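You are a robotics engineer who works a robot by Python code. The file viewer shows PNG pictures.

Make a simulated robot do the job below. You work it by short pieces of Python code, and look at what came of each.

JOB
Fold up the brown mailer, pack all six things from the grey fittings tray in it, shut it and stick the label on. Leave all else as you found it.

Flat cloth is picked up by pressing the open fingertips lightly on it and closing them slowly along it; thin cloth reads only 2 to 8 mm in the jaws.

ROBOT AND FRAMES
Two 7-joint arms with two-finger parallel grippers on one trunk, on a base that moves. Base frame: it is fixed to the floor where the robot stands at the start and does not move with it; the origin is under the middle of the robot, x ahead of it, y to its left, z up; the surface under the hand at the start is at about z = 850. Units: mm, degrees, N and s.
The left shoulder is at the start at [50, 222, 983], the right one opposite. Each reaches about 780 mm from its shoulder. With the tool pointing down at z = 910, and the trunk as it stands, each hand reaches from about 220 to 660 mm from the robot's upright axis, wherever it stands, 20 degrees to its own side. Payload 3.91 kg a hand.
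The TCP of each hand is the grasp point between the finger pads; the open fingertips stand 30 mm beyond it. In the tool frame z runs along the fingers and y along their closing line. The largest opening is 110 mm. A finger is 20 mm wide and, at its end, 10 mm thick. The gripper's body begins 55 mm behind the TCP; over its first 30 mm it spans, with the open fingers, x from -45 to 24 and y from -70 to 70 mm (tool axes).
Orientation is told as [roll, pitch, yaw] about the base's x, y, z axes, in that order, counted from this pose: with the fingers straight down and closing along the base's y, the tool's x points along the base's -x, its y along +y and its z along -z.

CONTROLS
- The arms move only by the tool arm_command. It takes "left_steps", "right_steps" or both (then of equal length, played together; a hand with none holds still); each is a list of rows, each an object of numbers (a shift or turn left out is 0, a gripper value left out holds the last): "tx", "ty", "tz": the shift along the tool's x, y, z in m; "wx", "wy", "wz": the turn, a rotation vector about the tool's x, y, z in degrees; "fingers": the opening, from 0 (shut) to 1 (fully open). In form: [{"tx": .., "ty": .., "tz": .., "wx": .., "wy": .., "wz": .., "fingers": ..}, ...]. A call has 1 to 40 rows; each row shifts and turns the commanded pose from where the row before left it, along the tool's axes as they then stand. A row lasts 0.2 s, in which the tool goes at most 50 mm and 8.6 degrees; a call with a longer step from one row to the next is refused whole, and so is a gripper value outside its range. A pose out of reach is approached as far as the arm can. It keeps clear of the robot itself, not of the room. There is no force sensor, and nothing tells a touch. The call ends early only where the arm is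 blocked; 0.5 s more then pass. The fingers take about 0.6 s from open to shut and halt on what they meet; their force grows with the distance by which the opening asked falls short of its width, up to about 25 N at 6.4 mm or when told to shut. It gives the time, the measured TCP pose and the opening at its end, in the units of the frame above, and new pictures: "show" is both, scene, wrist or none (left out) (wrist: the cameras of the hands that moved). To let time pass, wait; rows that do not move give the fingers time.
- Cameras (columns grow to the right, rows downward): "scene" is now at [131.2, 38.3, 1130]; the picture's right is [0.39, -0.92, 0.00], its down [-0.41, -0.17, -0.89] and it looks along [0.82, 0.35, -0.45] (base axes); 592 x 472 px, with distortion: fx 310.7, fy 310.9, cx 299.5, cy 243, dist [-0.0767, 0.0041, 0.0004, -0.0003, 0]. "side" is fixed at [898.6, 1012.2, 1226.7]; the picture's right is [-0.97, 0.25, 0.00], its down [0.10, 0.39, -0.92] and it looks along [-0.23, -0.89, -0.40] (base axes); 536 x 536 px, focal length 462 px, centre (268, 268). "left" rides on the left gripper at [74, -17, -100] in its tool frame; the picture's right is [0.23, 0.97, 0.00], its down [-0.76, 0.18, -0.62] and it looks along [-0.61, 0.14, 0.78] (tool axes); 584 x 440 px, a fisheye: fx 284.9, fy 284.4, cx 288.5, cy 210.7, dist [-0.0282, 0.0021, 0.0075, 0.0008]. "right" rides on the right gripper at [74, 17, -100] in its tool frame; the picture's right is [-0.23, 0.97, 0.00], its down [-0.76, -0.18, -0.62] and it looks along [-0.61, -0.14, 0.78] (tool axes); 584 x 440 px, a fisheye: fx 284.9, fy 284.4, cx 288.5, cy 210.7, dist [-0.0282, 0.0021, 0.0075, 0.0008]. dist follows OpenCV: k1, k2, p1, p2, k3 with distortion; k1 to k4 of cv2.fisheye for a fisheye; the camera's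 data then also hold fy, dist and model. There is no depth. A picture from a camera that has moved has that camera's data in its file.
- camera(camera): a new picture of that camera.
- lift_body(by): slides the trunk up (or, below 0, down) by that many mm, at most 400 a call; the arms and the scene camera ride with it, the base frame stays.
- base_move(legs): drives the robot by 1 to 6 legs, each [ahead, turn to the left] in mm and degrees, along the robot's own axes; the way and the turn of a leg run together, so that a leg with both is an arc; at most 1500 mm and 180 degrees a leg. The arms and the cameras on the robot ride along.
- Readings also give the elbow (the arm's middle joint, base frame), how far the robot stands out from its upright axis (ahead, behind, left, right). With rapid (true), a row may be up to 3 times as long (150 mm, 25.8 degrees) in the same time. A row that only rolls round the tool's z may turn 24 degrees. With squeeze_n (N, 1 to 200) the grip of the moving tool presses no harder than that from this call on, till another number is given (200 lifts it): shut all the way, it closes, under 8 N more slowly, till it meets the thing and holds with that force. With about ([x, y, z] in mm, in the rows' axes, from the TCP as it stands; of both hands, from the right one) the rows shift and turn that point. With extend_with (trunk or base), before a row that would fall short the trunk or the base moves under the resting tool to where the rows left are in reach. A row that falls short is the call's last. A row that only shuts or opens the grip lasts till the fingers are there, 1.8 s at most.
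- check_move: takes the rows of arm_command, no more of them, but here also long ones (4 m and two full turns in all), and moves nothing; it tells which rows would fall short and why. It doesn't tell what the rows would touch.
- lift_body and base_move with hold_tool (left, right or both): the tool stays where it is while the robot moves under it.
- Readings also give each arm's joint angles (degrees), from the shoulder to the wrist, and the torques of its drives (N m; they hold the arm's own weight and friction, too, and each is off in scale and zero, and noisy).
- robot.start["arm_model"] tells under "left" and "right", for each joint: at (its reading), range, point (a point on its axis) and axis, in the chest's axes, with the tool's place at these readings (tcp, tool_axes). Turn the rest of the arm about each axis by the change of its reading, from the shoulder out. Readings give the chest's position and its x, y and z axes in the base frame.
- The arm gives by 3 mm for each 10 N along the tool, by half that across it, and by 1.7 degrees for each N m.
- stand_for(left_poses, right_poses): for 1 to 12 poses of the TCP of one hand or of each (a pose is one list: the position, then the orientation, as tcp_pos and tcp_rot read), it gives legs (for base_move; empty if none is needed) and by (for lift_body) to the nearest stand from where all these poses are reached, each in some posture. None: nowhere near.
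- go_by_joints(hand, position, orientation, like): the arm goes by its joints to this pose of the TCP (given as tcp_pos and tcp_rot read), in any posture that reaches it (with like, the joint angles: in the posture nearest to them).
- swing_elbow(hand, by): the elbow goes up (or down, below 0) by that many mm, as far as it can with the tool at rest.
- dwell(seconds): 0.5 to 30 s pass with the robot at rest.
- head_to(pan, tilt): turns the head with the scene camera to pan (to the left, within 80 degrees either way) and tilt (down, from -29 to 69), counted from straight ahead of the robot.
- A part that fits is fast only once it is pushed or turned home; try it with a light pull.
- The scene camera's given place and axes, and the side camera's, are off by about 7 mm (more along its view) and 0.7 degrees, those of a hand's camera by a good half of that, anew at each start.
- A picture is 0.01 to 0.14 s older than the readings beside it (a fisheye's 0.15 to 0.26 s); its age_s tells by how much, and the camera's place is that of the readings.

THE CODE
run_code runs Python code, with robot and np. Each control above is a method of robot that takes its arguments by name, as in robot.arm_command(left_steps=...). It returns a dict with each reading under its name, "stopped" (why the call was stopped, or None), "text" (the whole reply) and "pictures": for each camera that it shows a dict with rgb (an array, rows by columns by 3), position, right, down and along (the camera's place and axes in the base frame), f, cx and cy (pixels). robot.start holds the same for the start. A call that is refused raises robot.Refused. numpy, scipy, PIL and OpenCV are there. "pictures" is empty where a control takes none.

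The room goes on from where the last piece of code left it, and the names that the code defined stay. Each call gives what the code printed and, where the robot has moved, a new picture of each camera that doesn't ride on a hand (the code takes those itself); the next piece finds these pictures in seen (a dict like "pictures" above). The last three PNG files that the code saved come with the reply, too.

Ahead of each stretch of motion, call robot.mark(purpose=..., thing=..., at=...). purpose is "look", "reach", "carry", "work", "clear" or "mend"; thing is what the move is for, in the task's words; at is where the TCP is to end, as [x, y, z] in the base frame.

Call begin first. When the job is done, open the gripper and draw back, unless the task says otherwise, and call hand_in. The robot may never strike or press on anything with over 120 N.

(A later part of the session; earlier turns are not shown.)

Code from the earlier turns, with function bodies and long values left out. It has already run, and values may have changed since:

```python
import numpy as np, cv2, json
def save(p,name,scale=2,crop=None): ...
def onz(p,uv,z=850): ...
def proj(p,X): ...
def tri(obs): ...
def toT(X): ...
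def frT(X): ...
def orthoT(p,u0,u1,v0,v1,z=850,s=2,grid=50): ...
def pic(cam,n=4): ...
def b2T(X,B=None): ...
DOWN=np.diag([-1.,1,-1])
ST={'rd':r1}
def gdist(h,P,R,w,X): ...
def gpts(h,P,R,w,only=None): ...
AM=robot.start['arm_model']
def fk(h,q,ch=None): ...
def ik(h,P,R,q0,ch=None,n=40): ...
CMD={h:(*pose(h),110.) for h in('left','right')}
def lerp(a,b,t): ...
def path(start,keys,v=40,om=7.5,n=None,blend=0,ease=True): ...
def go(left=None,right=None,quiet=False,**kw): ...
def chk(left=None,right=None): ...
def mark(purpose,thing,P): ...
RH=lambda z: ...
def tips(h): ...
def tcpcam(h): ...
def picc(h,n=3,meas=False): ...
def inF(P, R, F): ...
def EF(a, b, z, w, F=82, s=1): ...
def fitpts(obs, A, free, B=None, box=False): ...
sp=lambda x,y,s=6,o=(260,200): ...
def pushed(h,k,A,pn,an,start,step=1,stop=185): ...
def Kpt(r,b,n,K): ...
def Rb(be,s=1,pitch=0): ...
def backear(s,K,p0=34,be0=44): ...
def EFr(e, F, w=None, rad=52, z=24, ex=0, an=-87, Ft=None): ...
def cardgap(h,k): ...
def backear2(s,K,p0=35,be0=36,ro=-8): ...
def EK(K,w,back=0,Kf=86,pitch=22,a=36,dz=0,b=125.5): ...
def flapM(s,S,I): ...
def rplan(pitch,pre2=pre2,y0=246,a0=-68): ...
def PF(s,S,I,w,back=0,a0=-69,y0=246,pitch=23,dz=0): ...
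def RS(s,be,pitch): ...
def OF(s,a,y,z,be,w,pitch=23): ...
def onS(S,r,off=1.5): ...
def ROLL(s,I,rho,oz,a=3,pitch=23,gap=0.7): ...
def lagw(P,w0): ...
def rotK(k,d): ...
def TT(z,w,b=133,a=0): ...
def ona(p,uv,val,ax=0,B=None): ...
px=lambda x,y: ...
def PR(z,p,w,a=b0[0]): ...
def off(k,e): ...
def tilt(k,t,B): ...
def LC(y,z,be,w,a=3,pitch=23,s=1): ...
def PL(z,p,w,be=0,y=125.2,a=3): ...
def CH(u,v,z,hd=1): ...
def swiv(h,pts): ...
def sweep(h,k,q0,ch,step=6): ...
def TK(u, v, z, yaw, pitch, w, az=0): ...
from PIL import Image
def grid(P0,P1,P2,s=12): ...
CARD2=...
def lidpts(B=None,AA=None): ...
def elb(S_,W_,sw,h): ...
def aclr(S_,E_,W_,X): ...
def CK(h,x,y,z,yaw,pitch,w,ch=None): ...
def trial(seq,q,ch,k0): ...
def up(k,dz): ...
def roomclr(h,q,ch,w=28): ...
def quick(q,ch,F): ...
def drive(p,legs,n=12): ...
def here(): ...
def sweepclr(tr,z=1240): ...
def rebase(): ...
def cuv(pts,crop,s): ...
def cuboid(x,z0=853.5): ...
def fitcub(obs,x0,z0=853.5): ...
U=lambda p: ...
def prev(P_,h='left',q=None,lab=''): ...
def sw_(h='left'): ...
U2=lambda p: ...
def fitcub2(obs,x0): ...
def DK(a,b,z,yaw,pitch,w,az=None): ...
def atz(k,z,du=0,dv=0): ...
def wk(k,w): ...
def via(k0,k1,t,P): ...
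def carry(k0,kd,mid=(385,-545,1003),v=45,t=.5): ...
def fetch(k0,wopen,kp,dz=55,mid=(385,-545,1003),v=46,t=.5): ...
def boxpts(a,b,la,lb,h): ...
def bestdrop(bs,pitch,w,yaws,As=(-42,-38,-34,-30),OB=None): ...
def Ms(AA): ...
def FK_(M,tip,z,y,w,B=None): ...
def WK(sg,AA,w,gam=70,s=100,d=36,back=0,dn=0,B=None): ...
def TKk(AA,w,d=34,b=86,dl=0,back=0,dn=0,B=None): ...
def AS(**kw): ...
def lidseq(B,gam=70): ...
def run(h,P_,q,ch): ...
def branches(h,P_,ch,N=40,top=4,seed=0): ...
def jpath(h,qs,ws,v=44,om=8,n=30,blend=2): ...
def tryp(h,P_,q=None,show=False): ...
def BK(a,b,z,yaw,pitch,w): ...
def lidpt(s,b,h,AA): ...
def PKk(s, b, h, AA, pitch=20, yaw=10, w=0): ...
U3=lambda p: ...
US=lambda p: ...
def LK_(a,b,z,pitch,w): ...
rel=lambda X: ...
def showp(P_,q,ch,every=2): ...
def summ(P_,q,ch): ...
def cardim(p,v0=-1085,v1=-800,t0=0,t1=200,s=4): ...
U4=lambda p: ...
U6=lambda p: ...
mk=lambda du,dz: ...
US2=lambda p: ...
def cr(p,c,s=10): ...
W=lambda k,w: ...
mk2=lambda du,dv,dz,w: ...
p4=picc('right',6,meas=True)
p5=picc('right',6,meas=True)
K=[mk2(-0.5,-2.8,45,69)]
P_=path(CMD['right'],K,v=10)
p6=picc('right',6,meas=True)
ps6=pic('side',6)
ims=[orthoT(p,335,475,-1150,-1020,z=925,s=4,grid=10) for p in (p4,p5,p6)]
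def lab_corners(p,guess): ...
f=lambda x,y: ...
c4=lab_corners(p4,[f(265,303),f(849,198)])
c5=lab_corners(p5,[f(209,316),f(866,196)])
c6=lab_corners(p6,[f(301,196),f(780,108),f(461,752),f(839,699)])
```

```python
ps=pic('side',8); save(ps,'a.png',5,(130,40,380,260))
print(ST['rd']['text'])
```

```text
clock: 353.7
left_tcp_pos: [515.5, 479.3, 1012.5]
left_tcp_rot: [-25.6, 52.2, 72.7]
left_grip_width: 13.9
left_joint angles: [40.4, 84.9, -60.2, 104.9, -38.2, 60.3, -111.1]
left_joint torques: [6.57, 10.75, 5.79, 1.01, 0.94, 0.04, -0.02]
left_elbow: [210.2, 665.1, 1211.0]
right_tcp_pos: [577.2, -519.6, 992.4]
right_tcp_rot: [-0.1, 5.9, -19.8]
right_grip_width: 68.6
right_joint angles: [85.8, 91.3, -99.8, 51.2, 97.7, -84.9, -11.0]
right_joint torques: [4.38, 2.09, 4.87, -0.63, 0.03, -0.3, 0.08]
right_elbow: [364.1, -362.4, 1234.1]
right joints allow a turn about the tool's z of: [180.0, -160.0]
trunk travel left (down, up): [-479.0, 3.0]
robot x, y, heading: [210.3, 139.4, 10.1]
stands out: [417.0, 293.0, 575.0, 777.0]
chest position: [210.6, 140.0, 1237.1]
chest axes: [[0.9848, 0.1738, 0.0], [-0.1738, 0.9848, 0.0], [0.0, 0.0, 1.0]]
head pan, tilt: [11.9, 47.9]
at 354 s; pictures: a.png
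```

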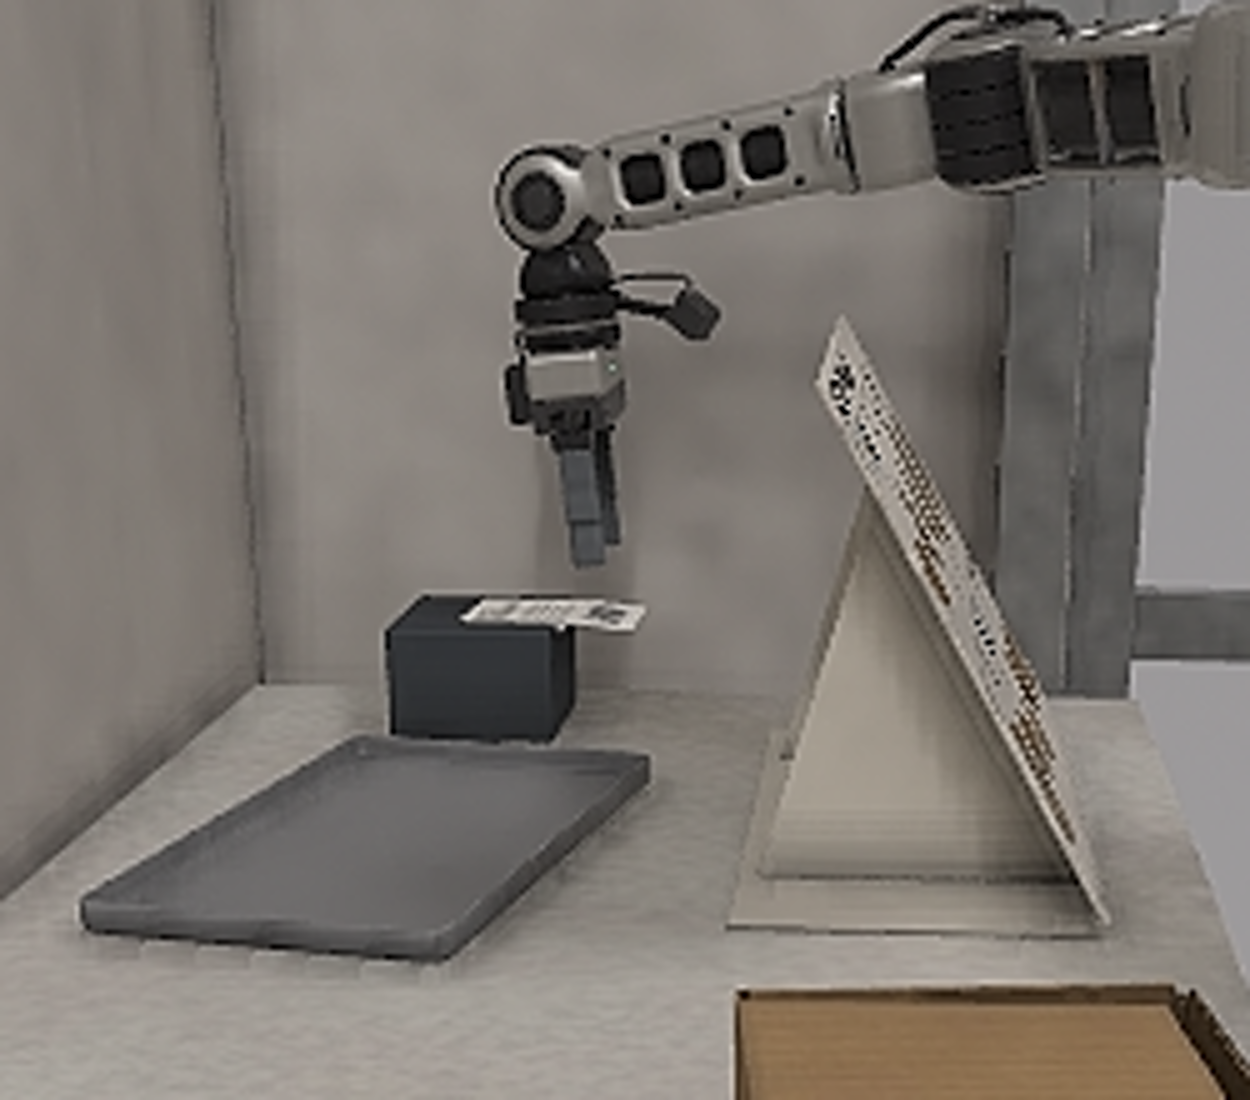

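```python
def RF(phi,th,s):
    ph,t=np.radians(phi),np.radians(th)
    z=np.array([np.cos(t)*np.cos(ph),np.cos(t)*np.sin(ph),-np.sin(t)]); n=np.array([np.sin(t)*np.cos(ph),np.sin(t)*np.sin(ph),np.cos(t)])
    y=s*n; return np.c_[np.cross(y,z),y,z]
def FK_(tip,phi,th,s,w): R=RF(phi,th,s); return (np.array(tip,float)-30*R[:,2],R,float(w))
q0=np.array(ST['rd']['right_joint angles']); rg=np.array(AM['right']['range'])
print(fk('right',q0)[2].round())
def natural(k,q=q0,k0=None,n=14):
    k0=k0 or CMD['right']
    for i in range(1,n+1):
        kq_=lerp(k0,k,i/n); q,e,pts=ik('right',kq_[0],kq_[1],q)
    return q,e,pts
for phi,tip in((15,(368,-1112,925)),(0,(368,-1112,925)),(-45,(368,-1070,925)),(-60,(370,-1072,925)),(-75,(370,-1075,925)),(-90,(370,-1075,925)),(-105,(370,-1075,925))):
  for th in(20,35,50,60):
    for s in(1,-1):
        k=FK_(tip,phi,th,s,30); g=gdist('right',*k,CARD2); n=min(g,key=g.get)
        if g[n]<5: continue
        q,e,pts=natural(k)
        print(phi,th,s,'grip',n,round(g[n]),'e',round(e),'arm',round(aclr(pts[1],pts[3],pts[5],CARD2)),'marg',round(np.minimum(q-rg[:,0],rg[:,1]-q).min()),'sw',round(swiv('right',pts)),q.round(),'elb',pts[3].round(),'wr',pts[5].round())
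```

```text
[[  -65.  -703.  1237.]
 [  -33.  -759.  1237.]
 [    9.  -837.  1237.]
 [  125. -1012.  1233.]
 [  210. -1049.  1219.]
 [  399. -1088.  1182.]
 [  393. -1088.  1127.]]
15 20 -1 grip body 22 e 0 arm 21 marg 11 sw 85 [  50.   98. -136.   66.   86.   64.  -59.] elb [   88. -1031.  1243.] wr [  168. -1166.  1000.]
15 35 1 grip cam 8 e 0 arm 28 marg 16 sw 0 [ 117.  131. -125.   73.  131.  -37.   19.] elb [  -53. -1041.  1143.] wr [  194. -1159.  1051.]
15 35 -1 grip body 25 e 0 arm 23 marg 11 sw -16 [ 129.  136. -120.   73.  112.  -45. -153.] elb [  -56. -1023.  1101.] wr [  194. -1159.  1051.]
15 50 1 grip wrist 22 e 0 arm 19 marg 27 sw 18 [  97.  120. -120.   74.  129.  -35.   35.] elb [  -15. -1055.  1212.] wr [  231. -1149.  1094.]
15 50 -1 grip wrist 22 e 0 arm 18 marg 23 sw 5 [ 110.  124. -121.   74.  113.  -42. -138.] elb [  -27. -1051.  1177.] wr [  231. -1149.  1093.]
15 60 1 grip wrist 22 e 0 arm 11 marg 33 sw 25 [  85.  114. -114.   72.  124.  -40.   45.] elb [   15. -1053.  1238.] wr [  262. -1140.  1116.]
15 60 -1 grip wrist 22 e 0 arm 9 marg 30 sw 14 [  98.  116. -117.   72.  113.  -45. -130.] elb [    4. -1054.  1212.] wr [  262. -1141.  1115.]
-60 35 1 grip wrist 16 e 0 arm -31 marg 2 sw -42 [ 158.  144. -145.  103.   -9.  -80.  160.] elb [  -4. -955. 1014.] wr [ 280. -916. 1051.]
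-60 50 1 grip wrist 22 e 0 arm -32 marg 6 sw -32 [ 153.  133. -141.   99.   16.  -86.  160.] elb [  16. -992. 1058.] wr [ 299. -950. 1094.]
-60 50 -1 grip cam 12 e 0 arm -8 marg 43 sw 25 [  72.  103. -104.   99.   43.  -63.   19.] elb [   71. -1038.  1247.] wr [ 299. -950. 1094.]
-60 60 1 grip wrist 30 e 0 arm -34 marg 5 sw -14 [ 138.  119. -137.   94.   40.  -81.  167.] elb [   31. -1029.  1129.] wr [ 315. -977. 1116.]
-60 60 -1 grip cam 25 e 0 arm 8 marg 43 sw 22 [  75.  104. -103.   94.   58.  -61.    5.] elb [   66. -1040.  1247.] wr [ 315. -977. 1116.]
-75 20 1 grip wrist 35 e 92 arm -31 marg 2 sw -50 [ 168.  145. -145.   93.  -38.  -87.  170.] elb [  27. -932. 1002.] wr [ 312. -928. 1043.]
-75 35 1 grip body 56 e 36 arm -33 marg 2 sw -50 [ 168.  144. -145.   95.  -18.  -92.  165.] elb [  28. -933. 1003.] wr [ 312. -924. 1052.]
-75 35 -1 grip cam 12 e 0 arm -13 marg 33 sw 28 [  68.   91. -105.   95.   36.  -82.   41.] elb [  123. -1013.  1227.] wr [ 323. -901. 1051.]
-75 50 1 grip wrist 61 e 4 arm -33 marg 2 sw -44 [ 168.  135. -145.   93.    5.  -96.  165.] elb [  51. -960. 1034.] wr [ 332. -941. 1095.]
-75 50 -1 grip cam 27 e 0 arm 6 marg 42 sw 23 [  73.   97. -103.   93.   49.  -73.   27.] elb [   99. -1026.  1238.] wr [ 333. -938. 1094.]
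-75 60 1 grip wrist 66 e 0 arm -31 marg 3 sw -36 [ 163.  127. -144.   89.   23.  -96.  167.] elb [  57. -987. 1068.] wr [ 342. -969. 1116.]
-75 60 -1 grip cam 36 e 0 arm 18 marg 45 sw 21 [  75.   99. -102.   89.   61.  -69.   16.] elb [   89. -1031.  1240.] wr [ 341. -969. 1116.]
-90 20 1 grip body 71 e 0 arm 0 marg 19 sw 36 [  74.   74. -120.   78.   43.  -96. -127.] elb [ 184. -960. 1202.] wr [ 370. -868. 1000.]
-90 20 -1 grip cam 26 e 0 arm -7 marg 17 sw 32 [  66.   75. -109.   78.   39.  -98.   51.] elb [ 178. -965. 1194.] wr [ 370. -868. 1000.]
-90 35 1 grip body 82 e 0 arm 7 marg 26 sw 28 [  79.   83. -115.   83.   47.  -89. -135.] elb [ 155. -990. 1219.] wr [ 370. -895. 1051.]
-90 35 -1 grip cam 38 e 0 arm 5 marg 25 sw 26 [  70.   84. -105.   83.   46.  -90.   44.] elb [ 152. -991. 1215.] wr [ 370. -895. 1051.]
-90 50 1 grip body 93 e 0 arm 18 marg 26 sw 22 [  80.   91. -108.   84.   56.  -81. -146.] elb [  126. -1011.  1228.] wr [ 370. -934. 1094.]
-90 50 -1 grip cam 49 e 0 arm 18 marg 34 sw 22 [  74.   91. -102.   84.   56.  -81.   34.] elb [  126. -1011.  1228.] wr [ 370. -934. 1094.]
-90 60 1 grip body 100 e 0 arm 26 marg 18 sw 20 [  78.   94. -103.   82.   65.  -77. -154.] elb [  112. -1019.  1233.] wr [ 370. -965. 1116.]
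-90 60 -1 grip cam 56 e 0 arm 26 marg 38 sw 20 [  76.   94. -101.   82.   65.  -77.   26.] elb [  112. -1019.  1234.] wr [ 370. -965. 1116.]
-105 20 1 grip body 98 e 0 arm 16 marg 17 sw 40 [  75.   65. -122.   60.   58.  -98. -129.] elb [ 211. -923. 1190.] wr [ 424. -875. 1000.]
-105 20 -1 grip cam 59 e 0 arm 8 marg 15 sw 35 [  69.   67. -113.   60.   53. -100.   50.] elb [ 205. -929. 1182.] wr [ 423. -875. 1000.]
-105 35 1 grip body 110 e 0 arm 24 marg 22 sw 30 [  79.   75. -116.   68.   59.  -93. -133.] elb [ 184. -962. 1211.] wr [ 417. -901. 1051.]
-105 35 -1 grip cam 70 e 0 arm 18 marg 20 sw 27 [  72.   76. -106.   68.   57.  -95.   46.] elb [ 180. -965. 1204.] wr [ 417. -901. 1051.]
-105 50 1 grip tip- 117 e 0 arm 29 marg 28 sw 23 [  81.   84. -109.   72.   65.  -87. -140.] elb [ 154. -991. 1223.] wr [ 407. -938. 1094.]
-105 50 -1 grip cam 78 e 0 arm 27 marg 28 sw 22 [  75.   84. -103.   72.   64.  -87.   40.] elb [ 152. -992. 1220.] wr [ 407. -938. 1094.]
-105 60 1 grip tip+ 119 e 0 arm 33 marg 26 sw 20 [  80.   89. -105.   73.   71.  -82. -146.] elb [  135. -1005.  1228.] wr [ 398. -969. 1116.]
-105 60 -1 grip cam 81 e 0 arm 33 marg 33 sw 20 [  77.   89. -101.   73.   71.  -82.   34.] elb [  135. -1005.  1227.] wr [ 398. -969. 1116.]
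at 354 s; pictures: none, as the robot has not moved
```

```python
for phi,th in((-90,35),(-100,35),(-100,45),(-110,35),(-110,45),(-120,35),(-120,45)):
    k=FK_((367,-1074,923),phi,th,-1,30); q,e,pts=natural(k)
    print('==',phi,th,'e',round(e),'arm',round(aclr(pts[1],pts[3],pts[5],CARD2)),'sw',round(swiv('right',pts)),q.round(), {n:round(x) for n,x in gdist('right',*k,CARD2).items() if x<80})
    e,res=sweep('right',k,q,None,step=5)
    last=-999
    for sw,c,qq,el in res:
        if sw-last>6 and sw>15:
            pts=fk('right',qq)[2]; print('   sw',round(sw),'arm',round(aclr(pts[1],pts[3],pts[5],CARD2)),qq.round(),el.round()); last=sw
print(np.unique(CARD2[:,[0,2]].round(),axis=0))
```

```text
== -90 35 e 0 arm 3 sw 27 [  70.   84. -105.   84.   46.  -90.   45.] {'cam': 35, 'brk': 75}
   sw 16 arm -18 [ 14.  82. -41.  84.  38. -95.  39.] [ 135. -999. 1186.]
   sw 22 arm -5 [ 43.  84. -75.  84.  43. -92.  42.] [ 145. -996. 1203.]
   sw 28 arm 6 [  79.   83. -116.   84.   47.  -89.   45.] [ 154. -990. 1219.]
   sw 35 arm 18 [ 104.   80. -146.   84.   52.  -85.   48.] [ 165. -982. 1236.]
== -100 35 e 0 arm 13 sw 27 [  71.   79. -106.   75.   53.  -93.   46.] {'cam': 55}
   sw 15 arm -9 [ 38.  78. -64.  75.  44. -98.  42.] [ 156. -982. 1181.]
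   sw 22 arm 3 [ 56.  79. -87.  75.  49. -96.  44.] [ 164. -979. 1196.]
   sw 29 arm 16 [  77.   79. -113.   75.   55.  -92.   47.] [ 173. -973. 1212.]
   sw 35 arm 28 [  92.   76. -133.   75.   60.  -89.   49.] [ 181. -966. 1226.]
== -100 45 e 0 arm 20 sw 23 [  73.   84. -103.   77.   58.  -88.   42.] {'cam': 62}
   sw 15 arm 4 [ 27.  83. -51.  77.  52. -93.  39.] [ 142. -997. 1197.]
   sw 21 arm 16 [ 60.  84. -88.  77.  57. -89.  41.] [ 149. -994. 1213.]
   sw 28 arm 28 [  96.   83. -129.   77.   62.  -86.   43.] [ 157. -988. 1230.]
== -110 35 e 0 arm 20 sw 28 [  73.   74. -107.   63.   61.  -96.   47.] {'cam': 78}
   sw 16 arm -1 [  51.   74.  -77.   63.   50. -101.   44.] [ 176. -963. 1177.]
   sw 23 arm 12 [ 65.  74. -96.  63.  57. -98.  46.] [ 184. -959. 1192.]
   sw 30 arm 23 [  75.   73. -112.   63.   62.  -95.   48.] [ 190. -954. 1204.]
   sw 36 arm 34 [  86.   72. -127.   63.   68.  -92.   49.] [ 197. -947. 1217.]
   sw 42 arm 44 [  93.   69. -139.   63.   73.  -89.   50.] [ 204. -939. 1227.]
== -110 45 e 0 arm 26 sw 24 [  74.   80. -104.   68.   64.  -91.   44.] {}
   sw 16 arm 12 [ 50.  79. -73.  68.  57. -95.  42.] [ 161. -981. 1194.]
   sw 22 arm 22 [ 68.  80. -96.  68.  63. -92.  44.] [ 167. -978. 1208.]
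   sw 28 arm 34 [  86.   79. -120.   68.   68.  -89.   45.] [ 174. -973. 1222.]
   sw 35 arm 45 [ 100.   76. -139.   68.   74.  -85.   47.] [ 182. -966. 1237.]
== -120 35 e 0 arm 20 sw 31 [  73.   67. -110.   50.   69.  -97.   47.] {}
   sw 17 arm 0 [  57.   68.  -83.   50.   55. -103.   44.] [ 195. -938. 1170.]
   sw 23 arm 8 [  64.   68.  -94.   50.   61. -101.   45.] [ 200. -936. 1179.]
   sw 29 arm 17 [  71.   68. -106.   50.   67.  -98.   46.] [ 205. -932. 1189.]
   sw 35 arm 26 [  77.   67. -118.   50.   73.  -96.   47.] [ 210. -927. 1198.]
   sw 42 arm 36 [  83.   65. -130.   50.   79.  -93.   48.] [ 216. -921. 1208.]
   sw 50 arm 45 [  88.   63. -141.   50.   86.  -89.   48.] [ 222. -912. 1217.]
== -120 45 e 0 arm 31 sw 26 [  75.   75. -106.   57.   71.  -94.   46.] {}
   sw 15 arm 13 [ 56.  75. -78.  57.  61. -98.  44.] [ 178. -963. 1186.]
   sw 21 arm 23 [ 67.  75. -94.  57.  67. -96.  45.] [ 183. -961. 1198.]
   sw 27 arm 33 [  78.   74. -110.   56.   72.  -93.   46.] [ 188. -957. 1209.]
   sw 34 arm 44 [  88.   73. -126.   56.   78.  -90.   47.] [ 194. -951. 1221.]
   sw 40 arm 52 [  94.   71. -137.   56.   83.  -87.   47.] [ 199. -945. 1231.]
[[  61.  861.]
 [  67.  871.]
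 [  73.  882.]
 [  79.  892.]
 [  85.  902.]
 [  91.  913.]
 [  97.  923.]
 [ 103.  934.]
 [ 109.  944.]
 [ 115.  954.]
 [ 121.  965.]
 [ 127.  975.]
 [ 133.  985.]
 [ 139.  996.]
 [ 145. 1006.]
 [ 151. 1016.]
 [ 157. 1027.]
 [ 163. 1037.]
 [ 169. 1047.]
 [ 175. 1058.]
 [ 180. 1055.]
 [ 181. 1068.]
 [ 184. 1044.]
 [ 187. 1079.]
 [ 189. 1034.]
 [ 193. 1023.]
 [ 193. 1089.]
 [ 197. 1012.]
 [ 199. 1099.]
 [ 202. 1002.]
 [ 205. 1110.]
 [ 206.  991.]
 [ 210.  980.]
 [ 211. 1120.]
 [ 215.  970.]
 [ 219.  959.]
 [ 223.  948.]
 [ 227.  937.]
 [ 232.  927.]
 [ 236.  916.]
 [ 240.  905.]
 [ 245.  895.]
 [ 249.  884.]
 [ 253.  873.]
 [ 258.  863.]
 [ 262.  852.]]
at 354 s; pictures: none, as the robot has not moved
```

```python
def boxpts(u0,u1,v0,v1,z0,z1,s=3):
    g=lambda a,b:np.linspace(a,b,max(2,int(abs(b-a)/s)+1)); X=np.array(np.meshgrid(g(u0,u1),g(v0,v1),g(z0,z1))).reshape(3,-1).T
    m=np.isin(X[:,0],[u0,u1])|np.isin(X[:,1],[v0,v1])|np.isin(X[:,2],[z0,z1]); return X[m]
DISP=np.vstack([boxpts(400,510,-1146,-1026,850,925),boxpts(391.5,400,-1136,-1035,922,925)])
LAB=np.array([[u,v,925-3.5*((392-u)/43)**1.5 if u<392 else 925] for u in np.arange(349,464,2.) for v in np.linspace(-1127,-1051,39)])
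PH,TH=-110,40
Rg=RF(PH,TH,-1); hz=np.array([np.cos(np.radians(PH)),np.sin(np.radians(PH)),0])
edge=np.array([371,-1051,0])            # where the finger's centre line crosses the label's edge
def GK(D,zup,w,off=(0,0,0)):
    # upper fingertip (as it stands at w=30) D past the edge, at height zup
    tipc=edge+hz*D+np.array([0,0,zup])+Rg[:,1]*15
    return (tipc-30*Rg[:,2]+np.array(off,float),Rg,float(w))
kin=GK(33,931,30); print('tip centre',(kin[0]+30*Rg[:,2]).round(1))
for nm,k in(('in',kin),('pre',GK(33,931,30,(0,26,0))),('shut',GK(33,931,0,(0,0,9)))):
    print(nm,{n:round(x,1) for n,x in gdist('right',*k,DISP).items() if x<30},{n:round(x,1) for n,x in gdist('right',*k,LAB).items() if x<30},'minz',gpts('right',*k)[:,2].min().round())
Ka=[GK(33,931,30,(0,32,45)),GK(33,931,30,(0,30,2)),kin]
P_=path(CMD['right'],Ka,v=20,om=7.5,blend=1)
q=q0
for k in P_:
    q,e,pts=ik('right',k[0],k[1],q); print(k[0].round(),round(k[2]),q.round(),'arm',round(aclr(pts[1],pts[3],pts[5],CARD2)),'grip',round(min(gdist('right',*k,CARD2).values())),'disp',round(min(gdist('right',*k,DISP).values())),'lab',round(min(gdist('right',*k,LAB).values()),1))
qg=q
```

```text
tip centre [  363.  -1072.9   919.5]
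in {'tip+': np.float64(6.2), 'fin+': np.float64(2.8), 'tip-': np.float64(23.0), 'fin-': np.float64(28.7), 'body': np.float64(29.5)} {'tip+': np.float64(1.6), 'fin+': np.float64(5.6), 'tip-': np.float64(7.4), 'fin-': np.float64(25.9)} minz 900.0
pre {'tip+': np.float64(13.1), 'fin+': np.float64(16.7), 'tip-': np.float64(23.0), 'fin-': np.float64(28.7)} {'tip+': np.float64(18.5), 'tip-': np.float64(7.4), 'fin-': np.float64(28.9)} minz 900.0
shut {'tip+': np.float64(13.6), 'fin+': np.float64(11.8), 'tip-': np.float64(19.0), 'fin-': np.float64(25.0)} {'tip+': np.float64(-2.4), 'fin+': np.float64(11.7), 'tip-': np.float64(4.6), 'fin-': np.float64(23.2)} minz 920.0
[  383. -1083.   991.] 66 [  86.   91. -100.   54.   94.  -84.   -6.] arm 59 grip 75 disp 32 lab 32.8
[  381. -1074.   990.] 61 [ 85.  92. -99.  62.  86. -85.   4.] arm 57 grip 75 disp 27 lab 28.5
[  379. -1064.   989.] 55 [ 85.  91. -99.  68.  80. -87.  14.] arm 55 grip 76 disp 23 lab 25.7
[  377. -1054.   988.] 50 [ 83.  90. -99.  72.  74. -89.  23.] arm 51 grip 78 disp 20 lab 24.3
[  375. -1044.   987.] 44 [  82.   88. -100.   74.   69.  -93.   31.] arm 48 grip 82 disp 19 lab 24.3
[  374. -1035.   984.] 39 [  81.   85. -101.   76.   65.  -97.   38.] arm 44 grip 88 disp 19 lab 24.8
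[  372. -1025.   977.] 33 [  80.   81. -104.   75.   62. -100.   45.] arm 38 grip 92 disp 17 lab 23.1
[  371. -1020.   965.] 30 [  79.   78. -106.   73.   62. -101.   49.] arm 33 grip 86 disp 14 lab 17.9
[  371. -1025.   946.] 30 [  76.   76. -106.   71.   63.  -97.   50.] arm 26 grip 79 disp 13 lab 13.6
[  371. -1041.   939.] 30 [  74.   77. -106.   68.   63.  -95.   48.] arm 22 grip 77 disp 6 lab 7.5
[  371. -1051.   939.] 30 [  73.   77. -106.   67.   62.  -93.   47.] arm 22 grip 76 disp 3 lab 1.6
at 354 s; pictures: none, as the robot has not moved
```

```python
PH,TH=-107,41
Rg=RF(PH,TH,-1); hz=np.array([np.cos(np.radians(PH)),np.sin(np.radians(PH)),0]); edge=np.array([368,-1051,0])
kin=GK(32,931,30); print('tip centre',(kin[0]+30*Rg[:,2]).round(1))
for nm,k in(('in',kin),('shut',GK(32,931,0,(0,0,9)))):
    print(nm,{n:round(float(x),1) for n,x in gdist('right',*k,DISP).items() if x<30},{n:round(float(x),1) for n,x in gdist('right',*k,LAB).items() if x<30})
Ka=[GK(32,931,30,(0,28,40)),GK(32,931,30,(0,26,2)),kin]
P_=path(CMD['right'],Ka,v=20,om=7.5,blend=1)
qg,s_=summ(P_,q0,None); print(s_)
ksh=GK(32,931,0,(0,0,9))
tp=lambda a,b,z:b2T((a,b,z))
KC=[FK_((395,-1065,1040),PH,45,-1,0),FK_((420,-930,1060),-70,50,-1,0),FK_((420,-720,1060),-10,50,-1,0),FK_((320,-480,1060),50,45,-1,0),FK_(tp(10,-30,180),187.3+PH,40,-1,0),FK_(tp(44,-35,85),187.3+PH,38,-1,0)]
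PC=path(ksh,KC,v=35,om=7.5,blend=2); print(len(PC))
showp(PC,qg,None,2)
```

```text
tip centre [  361.5 -1072.2   919.7]
in {'tip+': 9.1, 'fin+': 6.8, 'tip-': 24.0} {'tip+': 2.0, 'fin+': 7.5, 'tip-': 7.4, 'fin-': 26.4}
shut {'tip+': 15.9, 'fin+': 14.3, 'tip-': 20.5, 'fin-': 26.7} {'tip+': -2.2, 'fin+': 13.5, 'tip-': 4.9, 'fin-': 23.9}
arm 20 e0 marg16 st10 sw25 [  73.   79. -105.   71.   61.  -92.   46.]
34
0 [  373. -1050.   965.] [  77.   81. -104.   73.   60.  -96.   44.] e 0 sw 22 arm 30 grip 83 wall 181
2 [  392. -1041.  1031.] [  90.   83. -104.   74.   57. -104.   36.] e 0 sw 12 arm 59 grip 95 wall 177
4 [ 406. -995. 1069.] [ 101.   84. -108.   85.   55. -107.   29.] e 0 sw 6 arm 77 grip 89 wall 173
6 [ 410. -943. 1077.] [ 105.   84. -110.   96.   54. -105.   25.] e 0 sw 4 arm 81 grip 71 wall 172
8 [ 410. -892. 1081.] [ 107.   84. -110.  105.   54. -102.   21.] e 0 sw 4 arm 83 grip 57 wall 174
10 [ 409. -842. 1083.] [ 107.   82. -110.  112.   52.  -98.   16.] e 0 sw 4 arm 85 grip 50 wall 178
12 [ 406. -794. 1083.] [ 106.   81. -109.  117.   51.  -93.   10.] e 0 sw 4 arm 84 grip 50 wall 184
14 [ 398. -744. 1083.] [ 104.   79. -108.  122.   50.  -87.    4.] e 0 sw 4 arm 79 grip 53 wall 191
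16 [ 385. -693. 1083.] [ 103.   76. -107.  126.   49.  -81.   -2.] e 0 sw 5 arm 68 grip 43 wall 201
18 [ 368. -640. 1082.] [ 102.   73. -106.  128.   48.  -74.   -8.] e 0 sw 5 arm 59 grip 26 wall 214
20 [ 345. -586. 1082.] [ 100.   68. -105.  129.   48.  -68.  -14.] e 0 sw 6 arm 53 grip 20 wall 234
22 [ 314. -525. 1080.] [  98.   61. -104.  129.   47.  -61.  -19.] e 0 sw 7 arm 55 grip 33 wall 265
24 [ 278. -466. 1075.] [  96.   52. -104.  128.   46.  -56.  -22.] e 0 sw 7 arm 63 grip 52 wall 307
26 [ 237. -410. 1068.] [  94.   42. -103.  125.   43.  -54.  -22.] e 0 sw 8 arm 63 grip 79 wall 358
28 [ 195. -357. 1058.] [  91.   31. -102.  120.   40.  -52.  -22.] e 0 sw 7 arm 60 grip 109 wall 414
30 [ 158. -304. 1034.] [  87.   21. -102.  112.   36.  -47.  -25.] e 0 sw 5 arm 48 grip 145 wall 465
32 [ 169. -291.  970.] [  77.   20. -105.  103.   26.  -39.  -26.] e 0 sw 3 arm 3 grip 144 wall 469
33 [ 175. -292.  953.] [  75.   20. -105.  101.   24.  -37.  -26.] e 0 sw 2 arm -8 grip 144 wall 466
at 354 s; pictures: none, as the robot has not moved
```

```python
Ka=[GK(32,931,30,(0,26,42)),GK(32,931,30,(0,24,10))]
P_=path(CMD['right'],Ka,v=20,om=7.5,blend=1)
print(len(P_),summ(P_,q0,None)[1]); print(chk(right=P_))
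mark('mend','label',P_[-1][0])
go(right=P_+[P_[-1]],squeeze_n=200)
pts=fk('right',ST['rd']['right_joint angles'])[2]; print('arm-card',aclr(pts[1],pts[3],pts[5],CARD2))
p7=picc('right',6,meas=True); save(p7,'a.png',2)
ps7=pic('side',6); save(ps7,'b.png',6,(180,40,360,230))
```

```text
10 arm 24 e0 marg15 st10 sw23 [  75.   79. -105.   75.   61.  -96.   49.]
every row is in reach
left P [ -12.1 -168.4 1012.5] err [-1.4  0.8 -0.3] [ 0.1 -0.2  0.2] w 13.9 q [  40.   85.  -60.  105.  -38.   60. -112.] elb [-366.  -99. 1211.] card 540 tq [6.81, 11.18, 5.64, 1.07, 0.97, 0.04, -0.01]
right P [  363.2 -1025.9   951.3] err [-5.   0.6  1.9] [ 0.  -0.2 -0.1] w 30.5 q [  76.   80. -106.   76.   61.  -96.   50.] elb [ 169. -977. 1218.] card 62 tq [6.52, 3.16, 4.87, -0.69, -0.29, -0.59, 0.03]
t 356.2 chest [-185.6 -591.3 1239.8] stopped None
arm-card 26.1524530586387
at 356 s; pictures: scene, side, a.png, b.png
```

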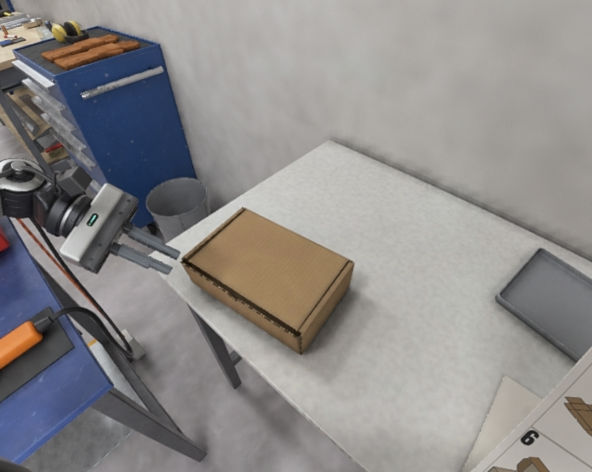

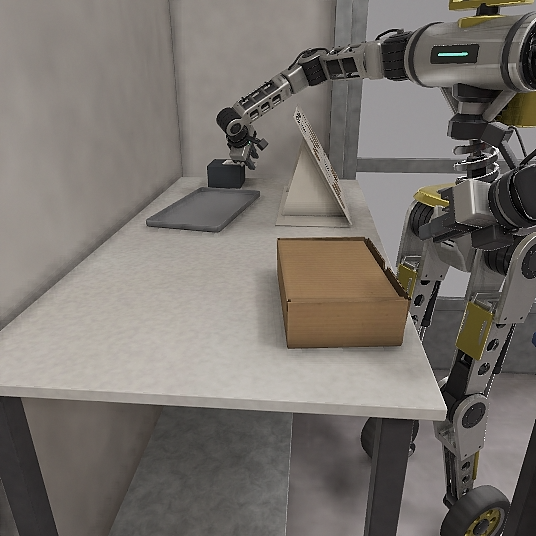

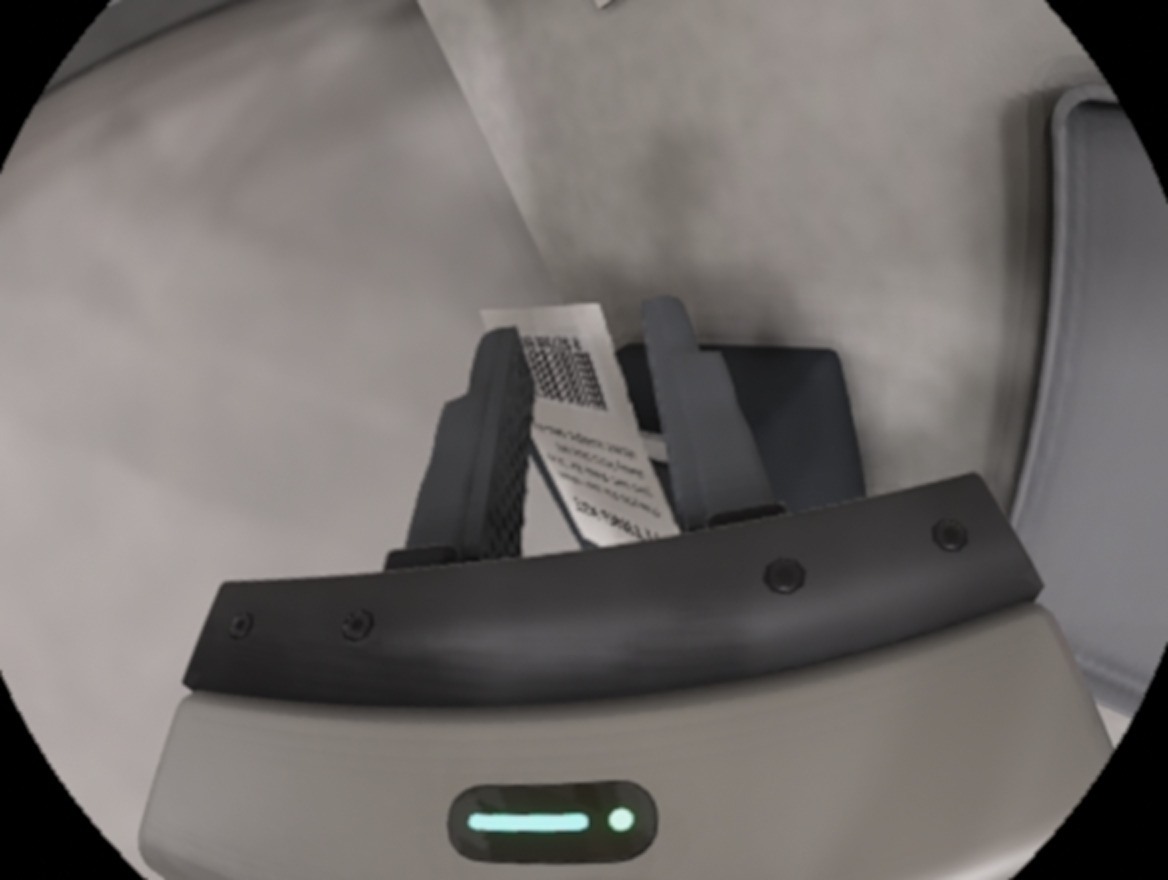

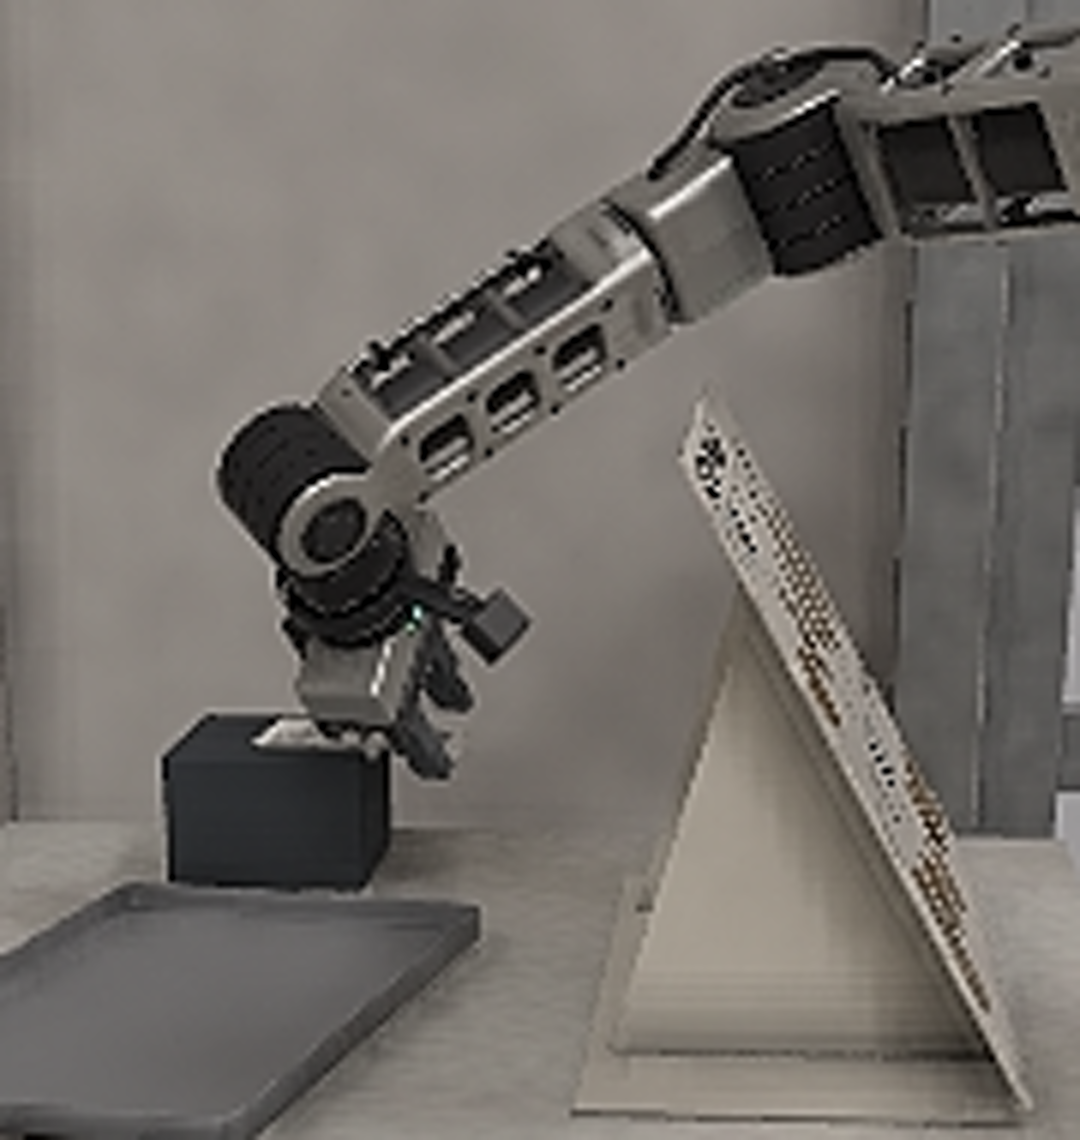

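```python
c7=lab_corners(p7,[(481/2,310/2),(599/2,303/2)]); print(c7)
for i in(0,1):
    for pp,cc in((p4,c4),(p5,c5),(p6,c6)):
        X,e=tri([(pp,cc[i]),(p7,c7[i])]); print(i,toT(X).round(1),e)
im=p7['rgb'].copy(); s=5; crop=(200,120,400,290)
im=cv2.resize(im[crop[1]:crop[3],crop[0]:crop[2]],None,fx=s,fy=s,interpolation=cv2.INTER_CUBIC)
for X in [(349.5,-1051,922),(347.5,-1127,922),(392,-1052,925),(391.5,-1036,924),(400,-1026,925),(400,-1026,850)]:
    uv=proj(p7,frT(np.array(X,float)))[0]; cv2.circle(im,(int((uv[0]+.5-crop[0])*s),int((uv[1]+.5-crop[1])*s)),4,(255,0,0),-1)
Image.fromarray(im).save('a.png')
```

```text
[[239.4 154.6]
 [299.1 151.4]]
0 [  347.4 -1126.1   921.5] [array([-0.6, -2.2]), array([0.4, 1.5])]
0 [  347.3 -1126.2   921.4] [array([-0.6, -2.1]), array([0.3, 1.3])]
0 [  347.2 -1128.4   920.4] [array([-0.3, -0.8]), array([0.2, 0.7])]
1 [  350.2 -1050.    920.7] [array([-0.4, -1.7]), array([0.3, 1.6])]
1 [  349.8 -1049.5   921. ] [array([-0.4, -1.5]), array([0.3, 1.2])]
1 [  349.7 -1050.5   920.2] [array([-0.1, -0.4]), array([0.2, 0.5])]
at 356 s; pictures: a.png
```

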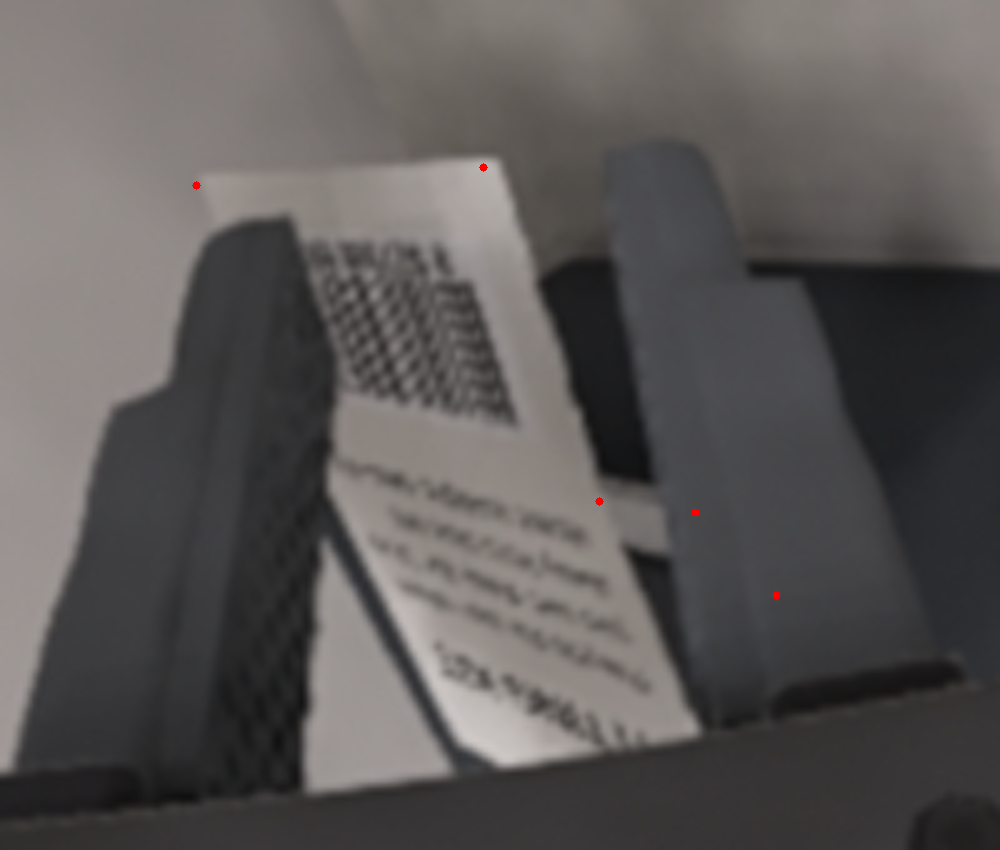

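```python
G_=lambda dv,dz,w:GK(32,931,w,(3.5,dv,dz-3.4))
P_=[G_(22,7,30),G_(16,1,30),G_(7,0,30),G_(1,0,30),G_(0,2,30),G_(0,5,23),G_(0,8,15),G_(0,9,7),G_(0,9,0),G_(0,9,0)]
print(summ(P_,ST['rd']['right_joint angles'],None)[1])
mark('reach','label',P_[-1][0])
go(right=P_)
p8=picc('right',6,meas=True); save(p8,'a.png',5,(200,110,400,290))
ps8=pic('side',6); save(ps8,'b.png',6,(180,40,360,230))
```

```text
arm 21 e0 marg20 st4 sw25 [  74.   79. -106.   70.   61.  -93.   46.]
left P [ -12.1 -168.3 1012.5] err [-1.5  0.9 -0.3] [ 0.1 -0.2  0.2] w 13.9 q [  40.   85.  -60.  105.  -38.   60. -112.] elb [-366.  -99. 1211.] card 540 tq [6.64, 10.69, 5.44, 1.02, 0.96, 0.06, -0.03]
right P [  367.9 -1052.4   947. ] err [-3.8 -1.8  2. ] [ 0.2 -0.3  0. ] w 0.1 q [  74.   80. -106.   72.   60.  -93.   46.] elb [ 166. -980. 1215.] card 60 tq [6.62, 3.82, 4.39, -0.94, -0.43, -0.7, 0.1]
t 358.8 chest [-185.6 -591.2 1239.8] stopped None
at 359 s; pictures: scene, side, a.png, b.png
```

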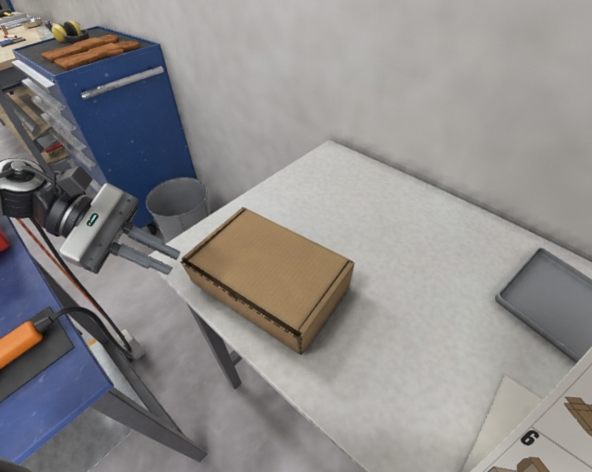

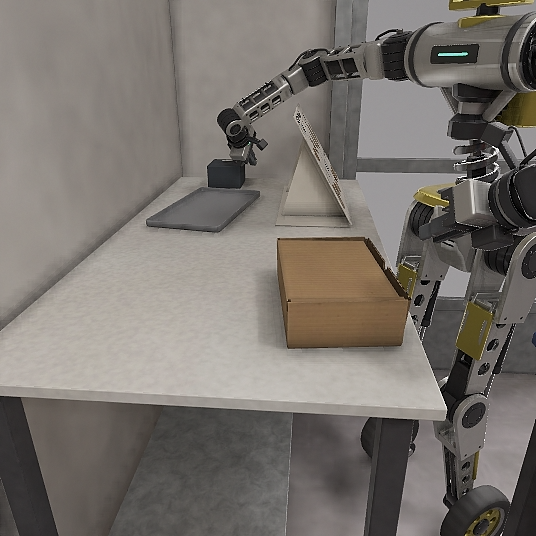

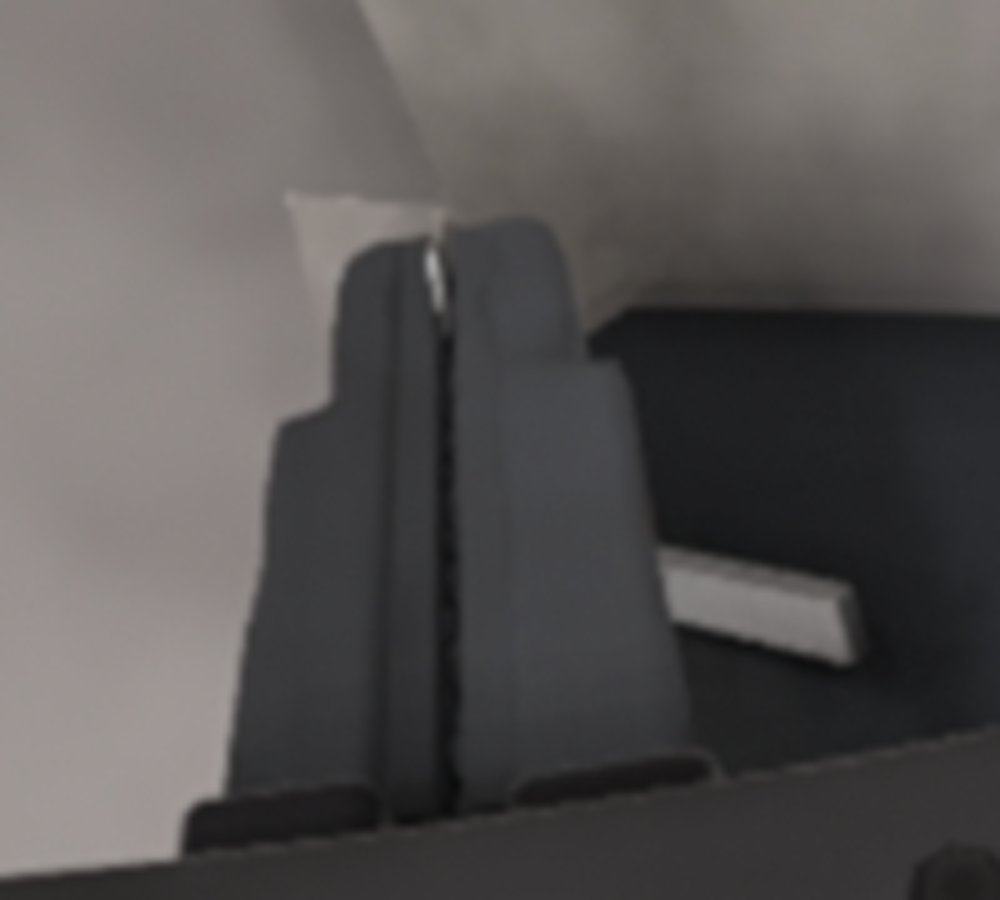

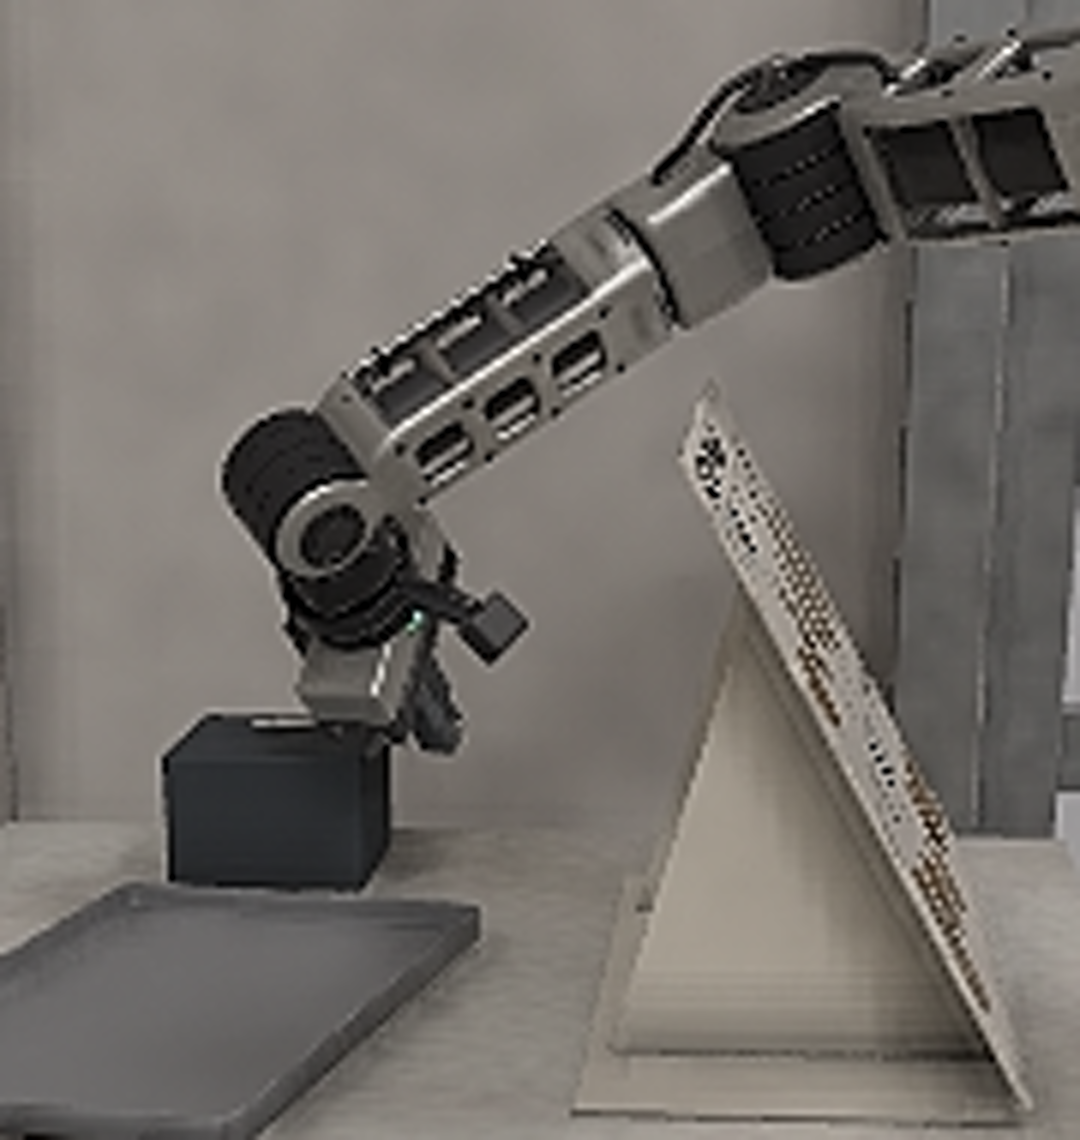

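```python
k0=CMD['right']
K=[(k0[0]+np.array([6,0,30]),k0[1],0.),(k0[0]+np.array([20,6,90]),RF(PH+3,43,-1),0.)]
P_=path(k0,K,v=16,blend=1)
print(len(P_),summ(P_,ST['rd']['right_joint angles'],None)[1])
mark('carry','label',P_[-1][0])
go(right=P_+[P_[-1]])
p9=picc('right',6,meas=True); save(p9,'a.png',3,(140,60,440,320))
ps9=pic('side',6); save(ps9,'b.png',9,(190,90,290,200))
```

```text
7 arm 27 e0 marg12 st3 sw12 [  92.   84. -107.   76.   56. -103.   35.]
left P [ -12.1 -168.3 1012.5] err [-1.5  0.9 -0.3] [ 0.1 -0.2  0.2] w 13.9 q [  40.   85.  -60.  105.  -38.   60. -112.] elb [-366.  -99. 1211.] card 540 tq [6.58, 10.63, 5.5, 1.05, 0.96, 0.02, -0.04]
right P [  386.3 -1046.3  1035.5] err [-5.3 -1.7  0.5] [-0.3 -0.1 -0.3] w 0.1 q [  83.   85.  -97.   77.   54. -105.   35.] elb [ 153. -994. 1232.] card 95 tq [6.38, 1.71, 5.46, -0.4, -0.54, -0.55, 0.08]
t 360.6 chest [-185.5 -591.2 1239.8] stopped None
at 361 s; pictures: scene, side, a.png, b.png
```

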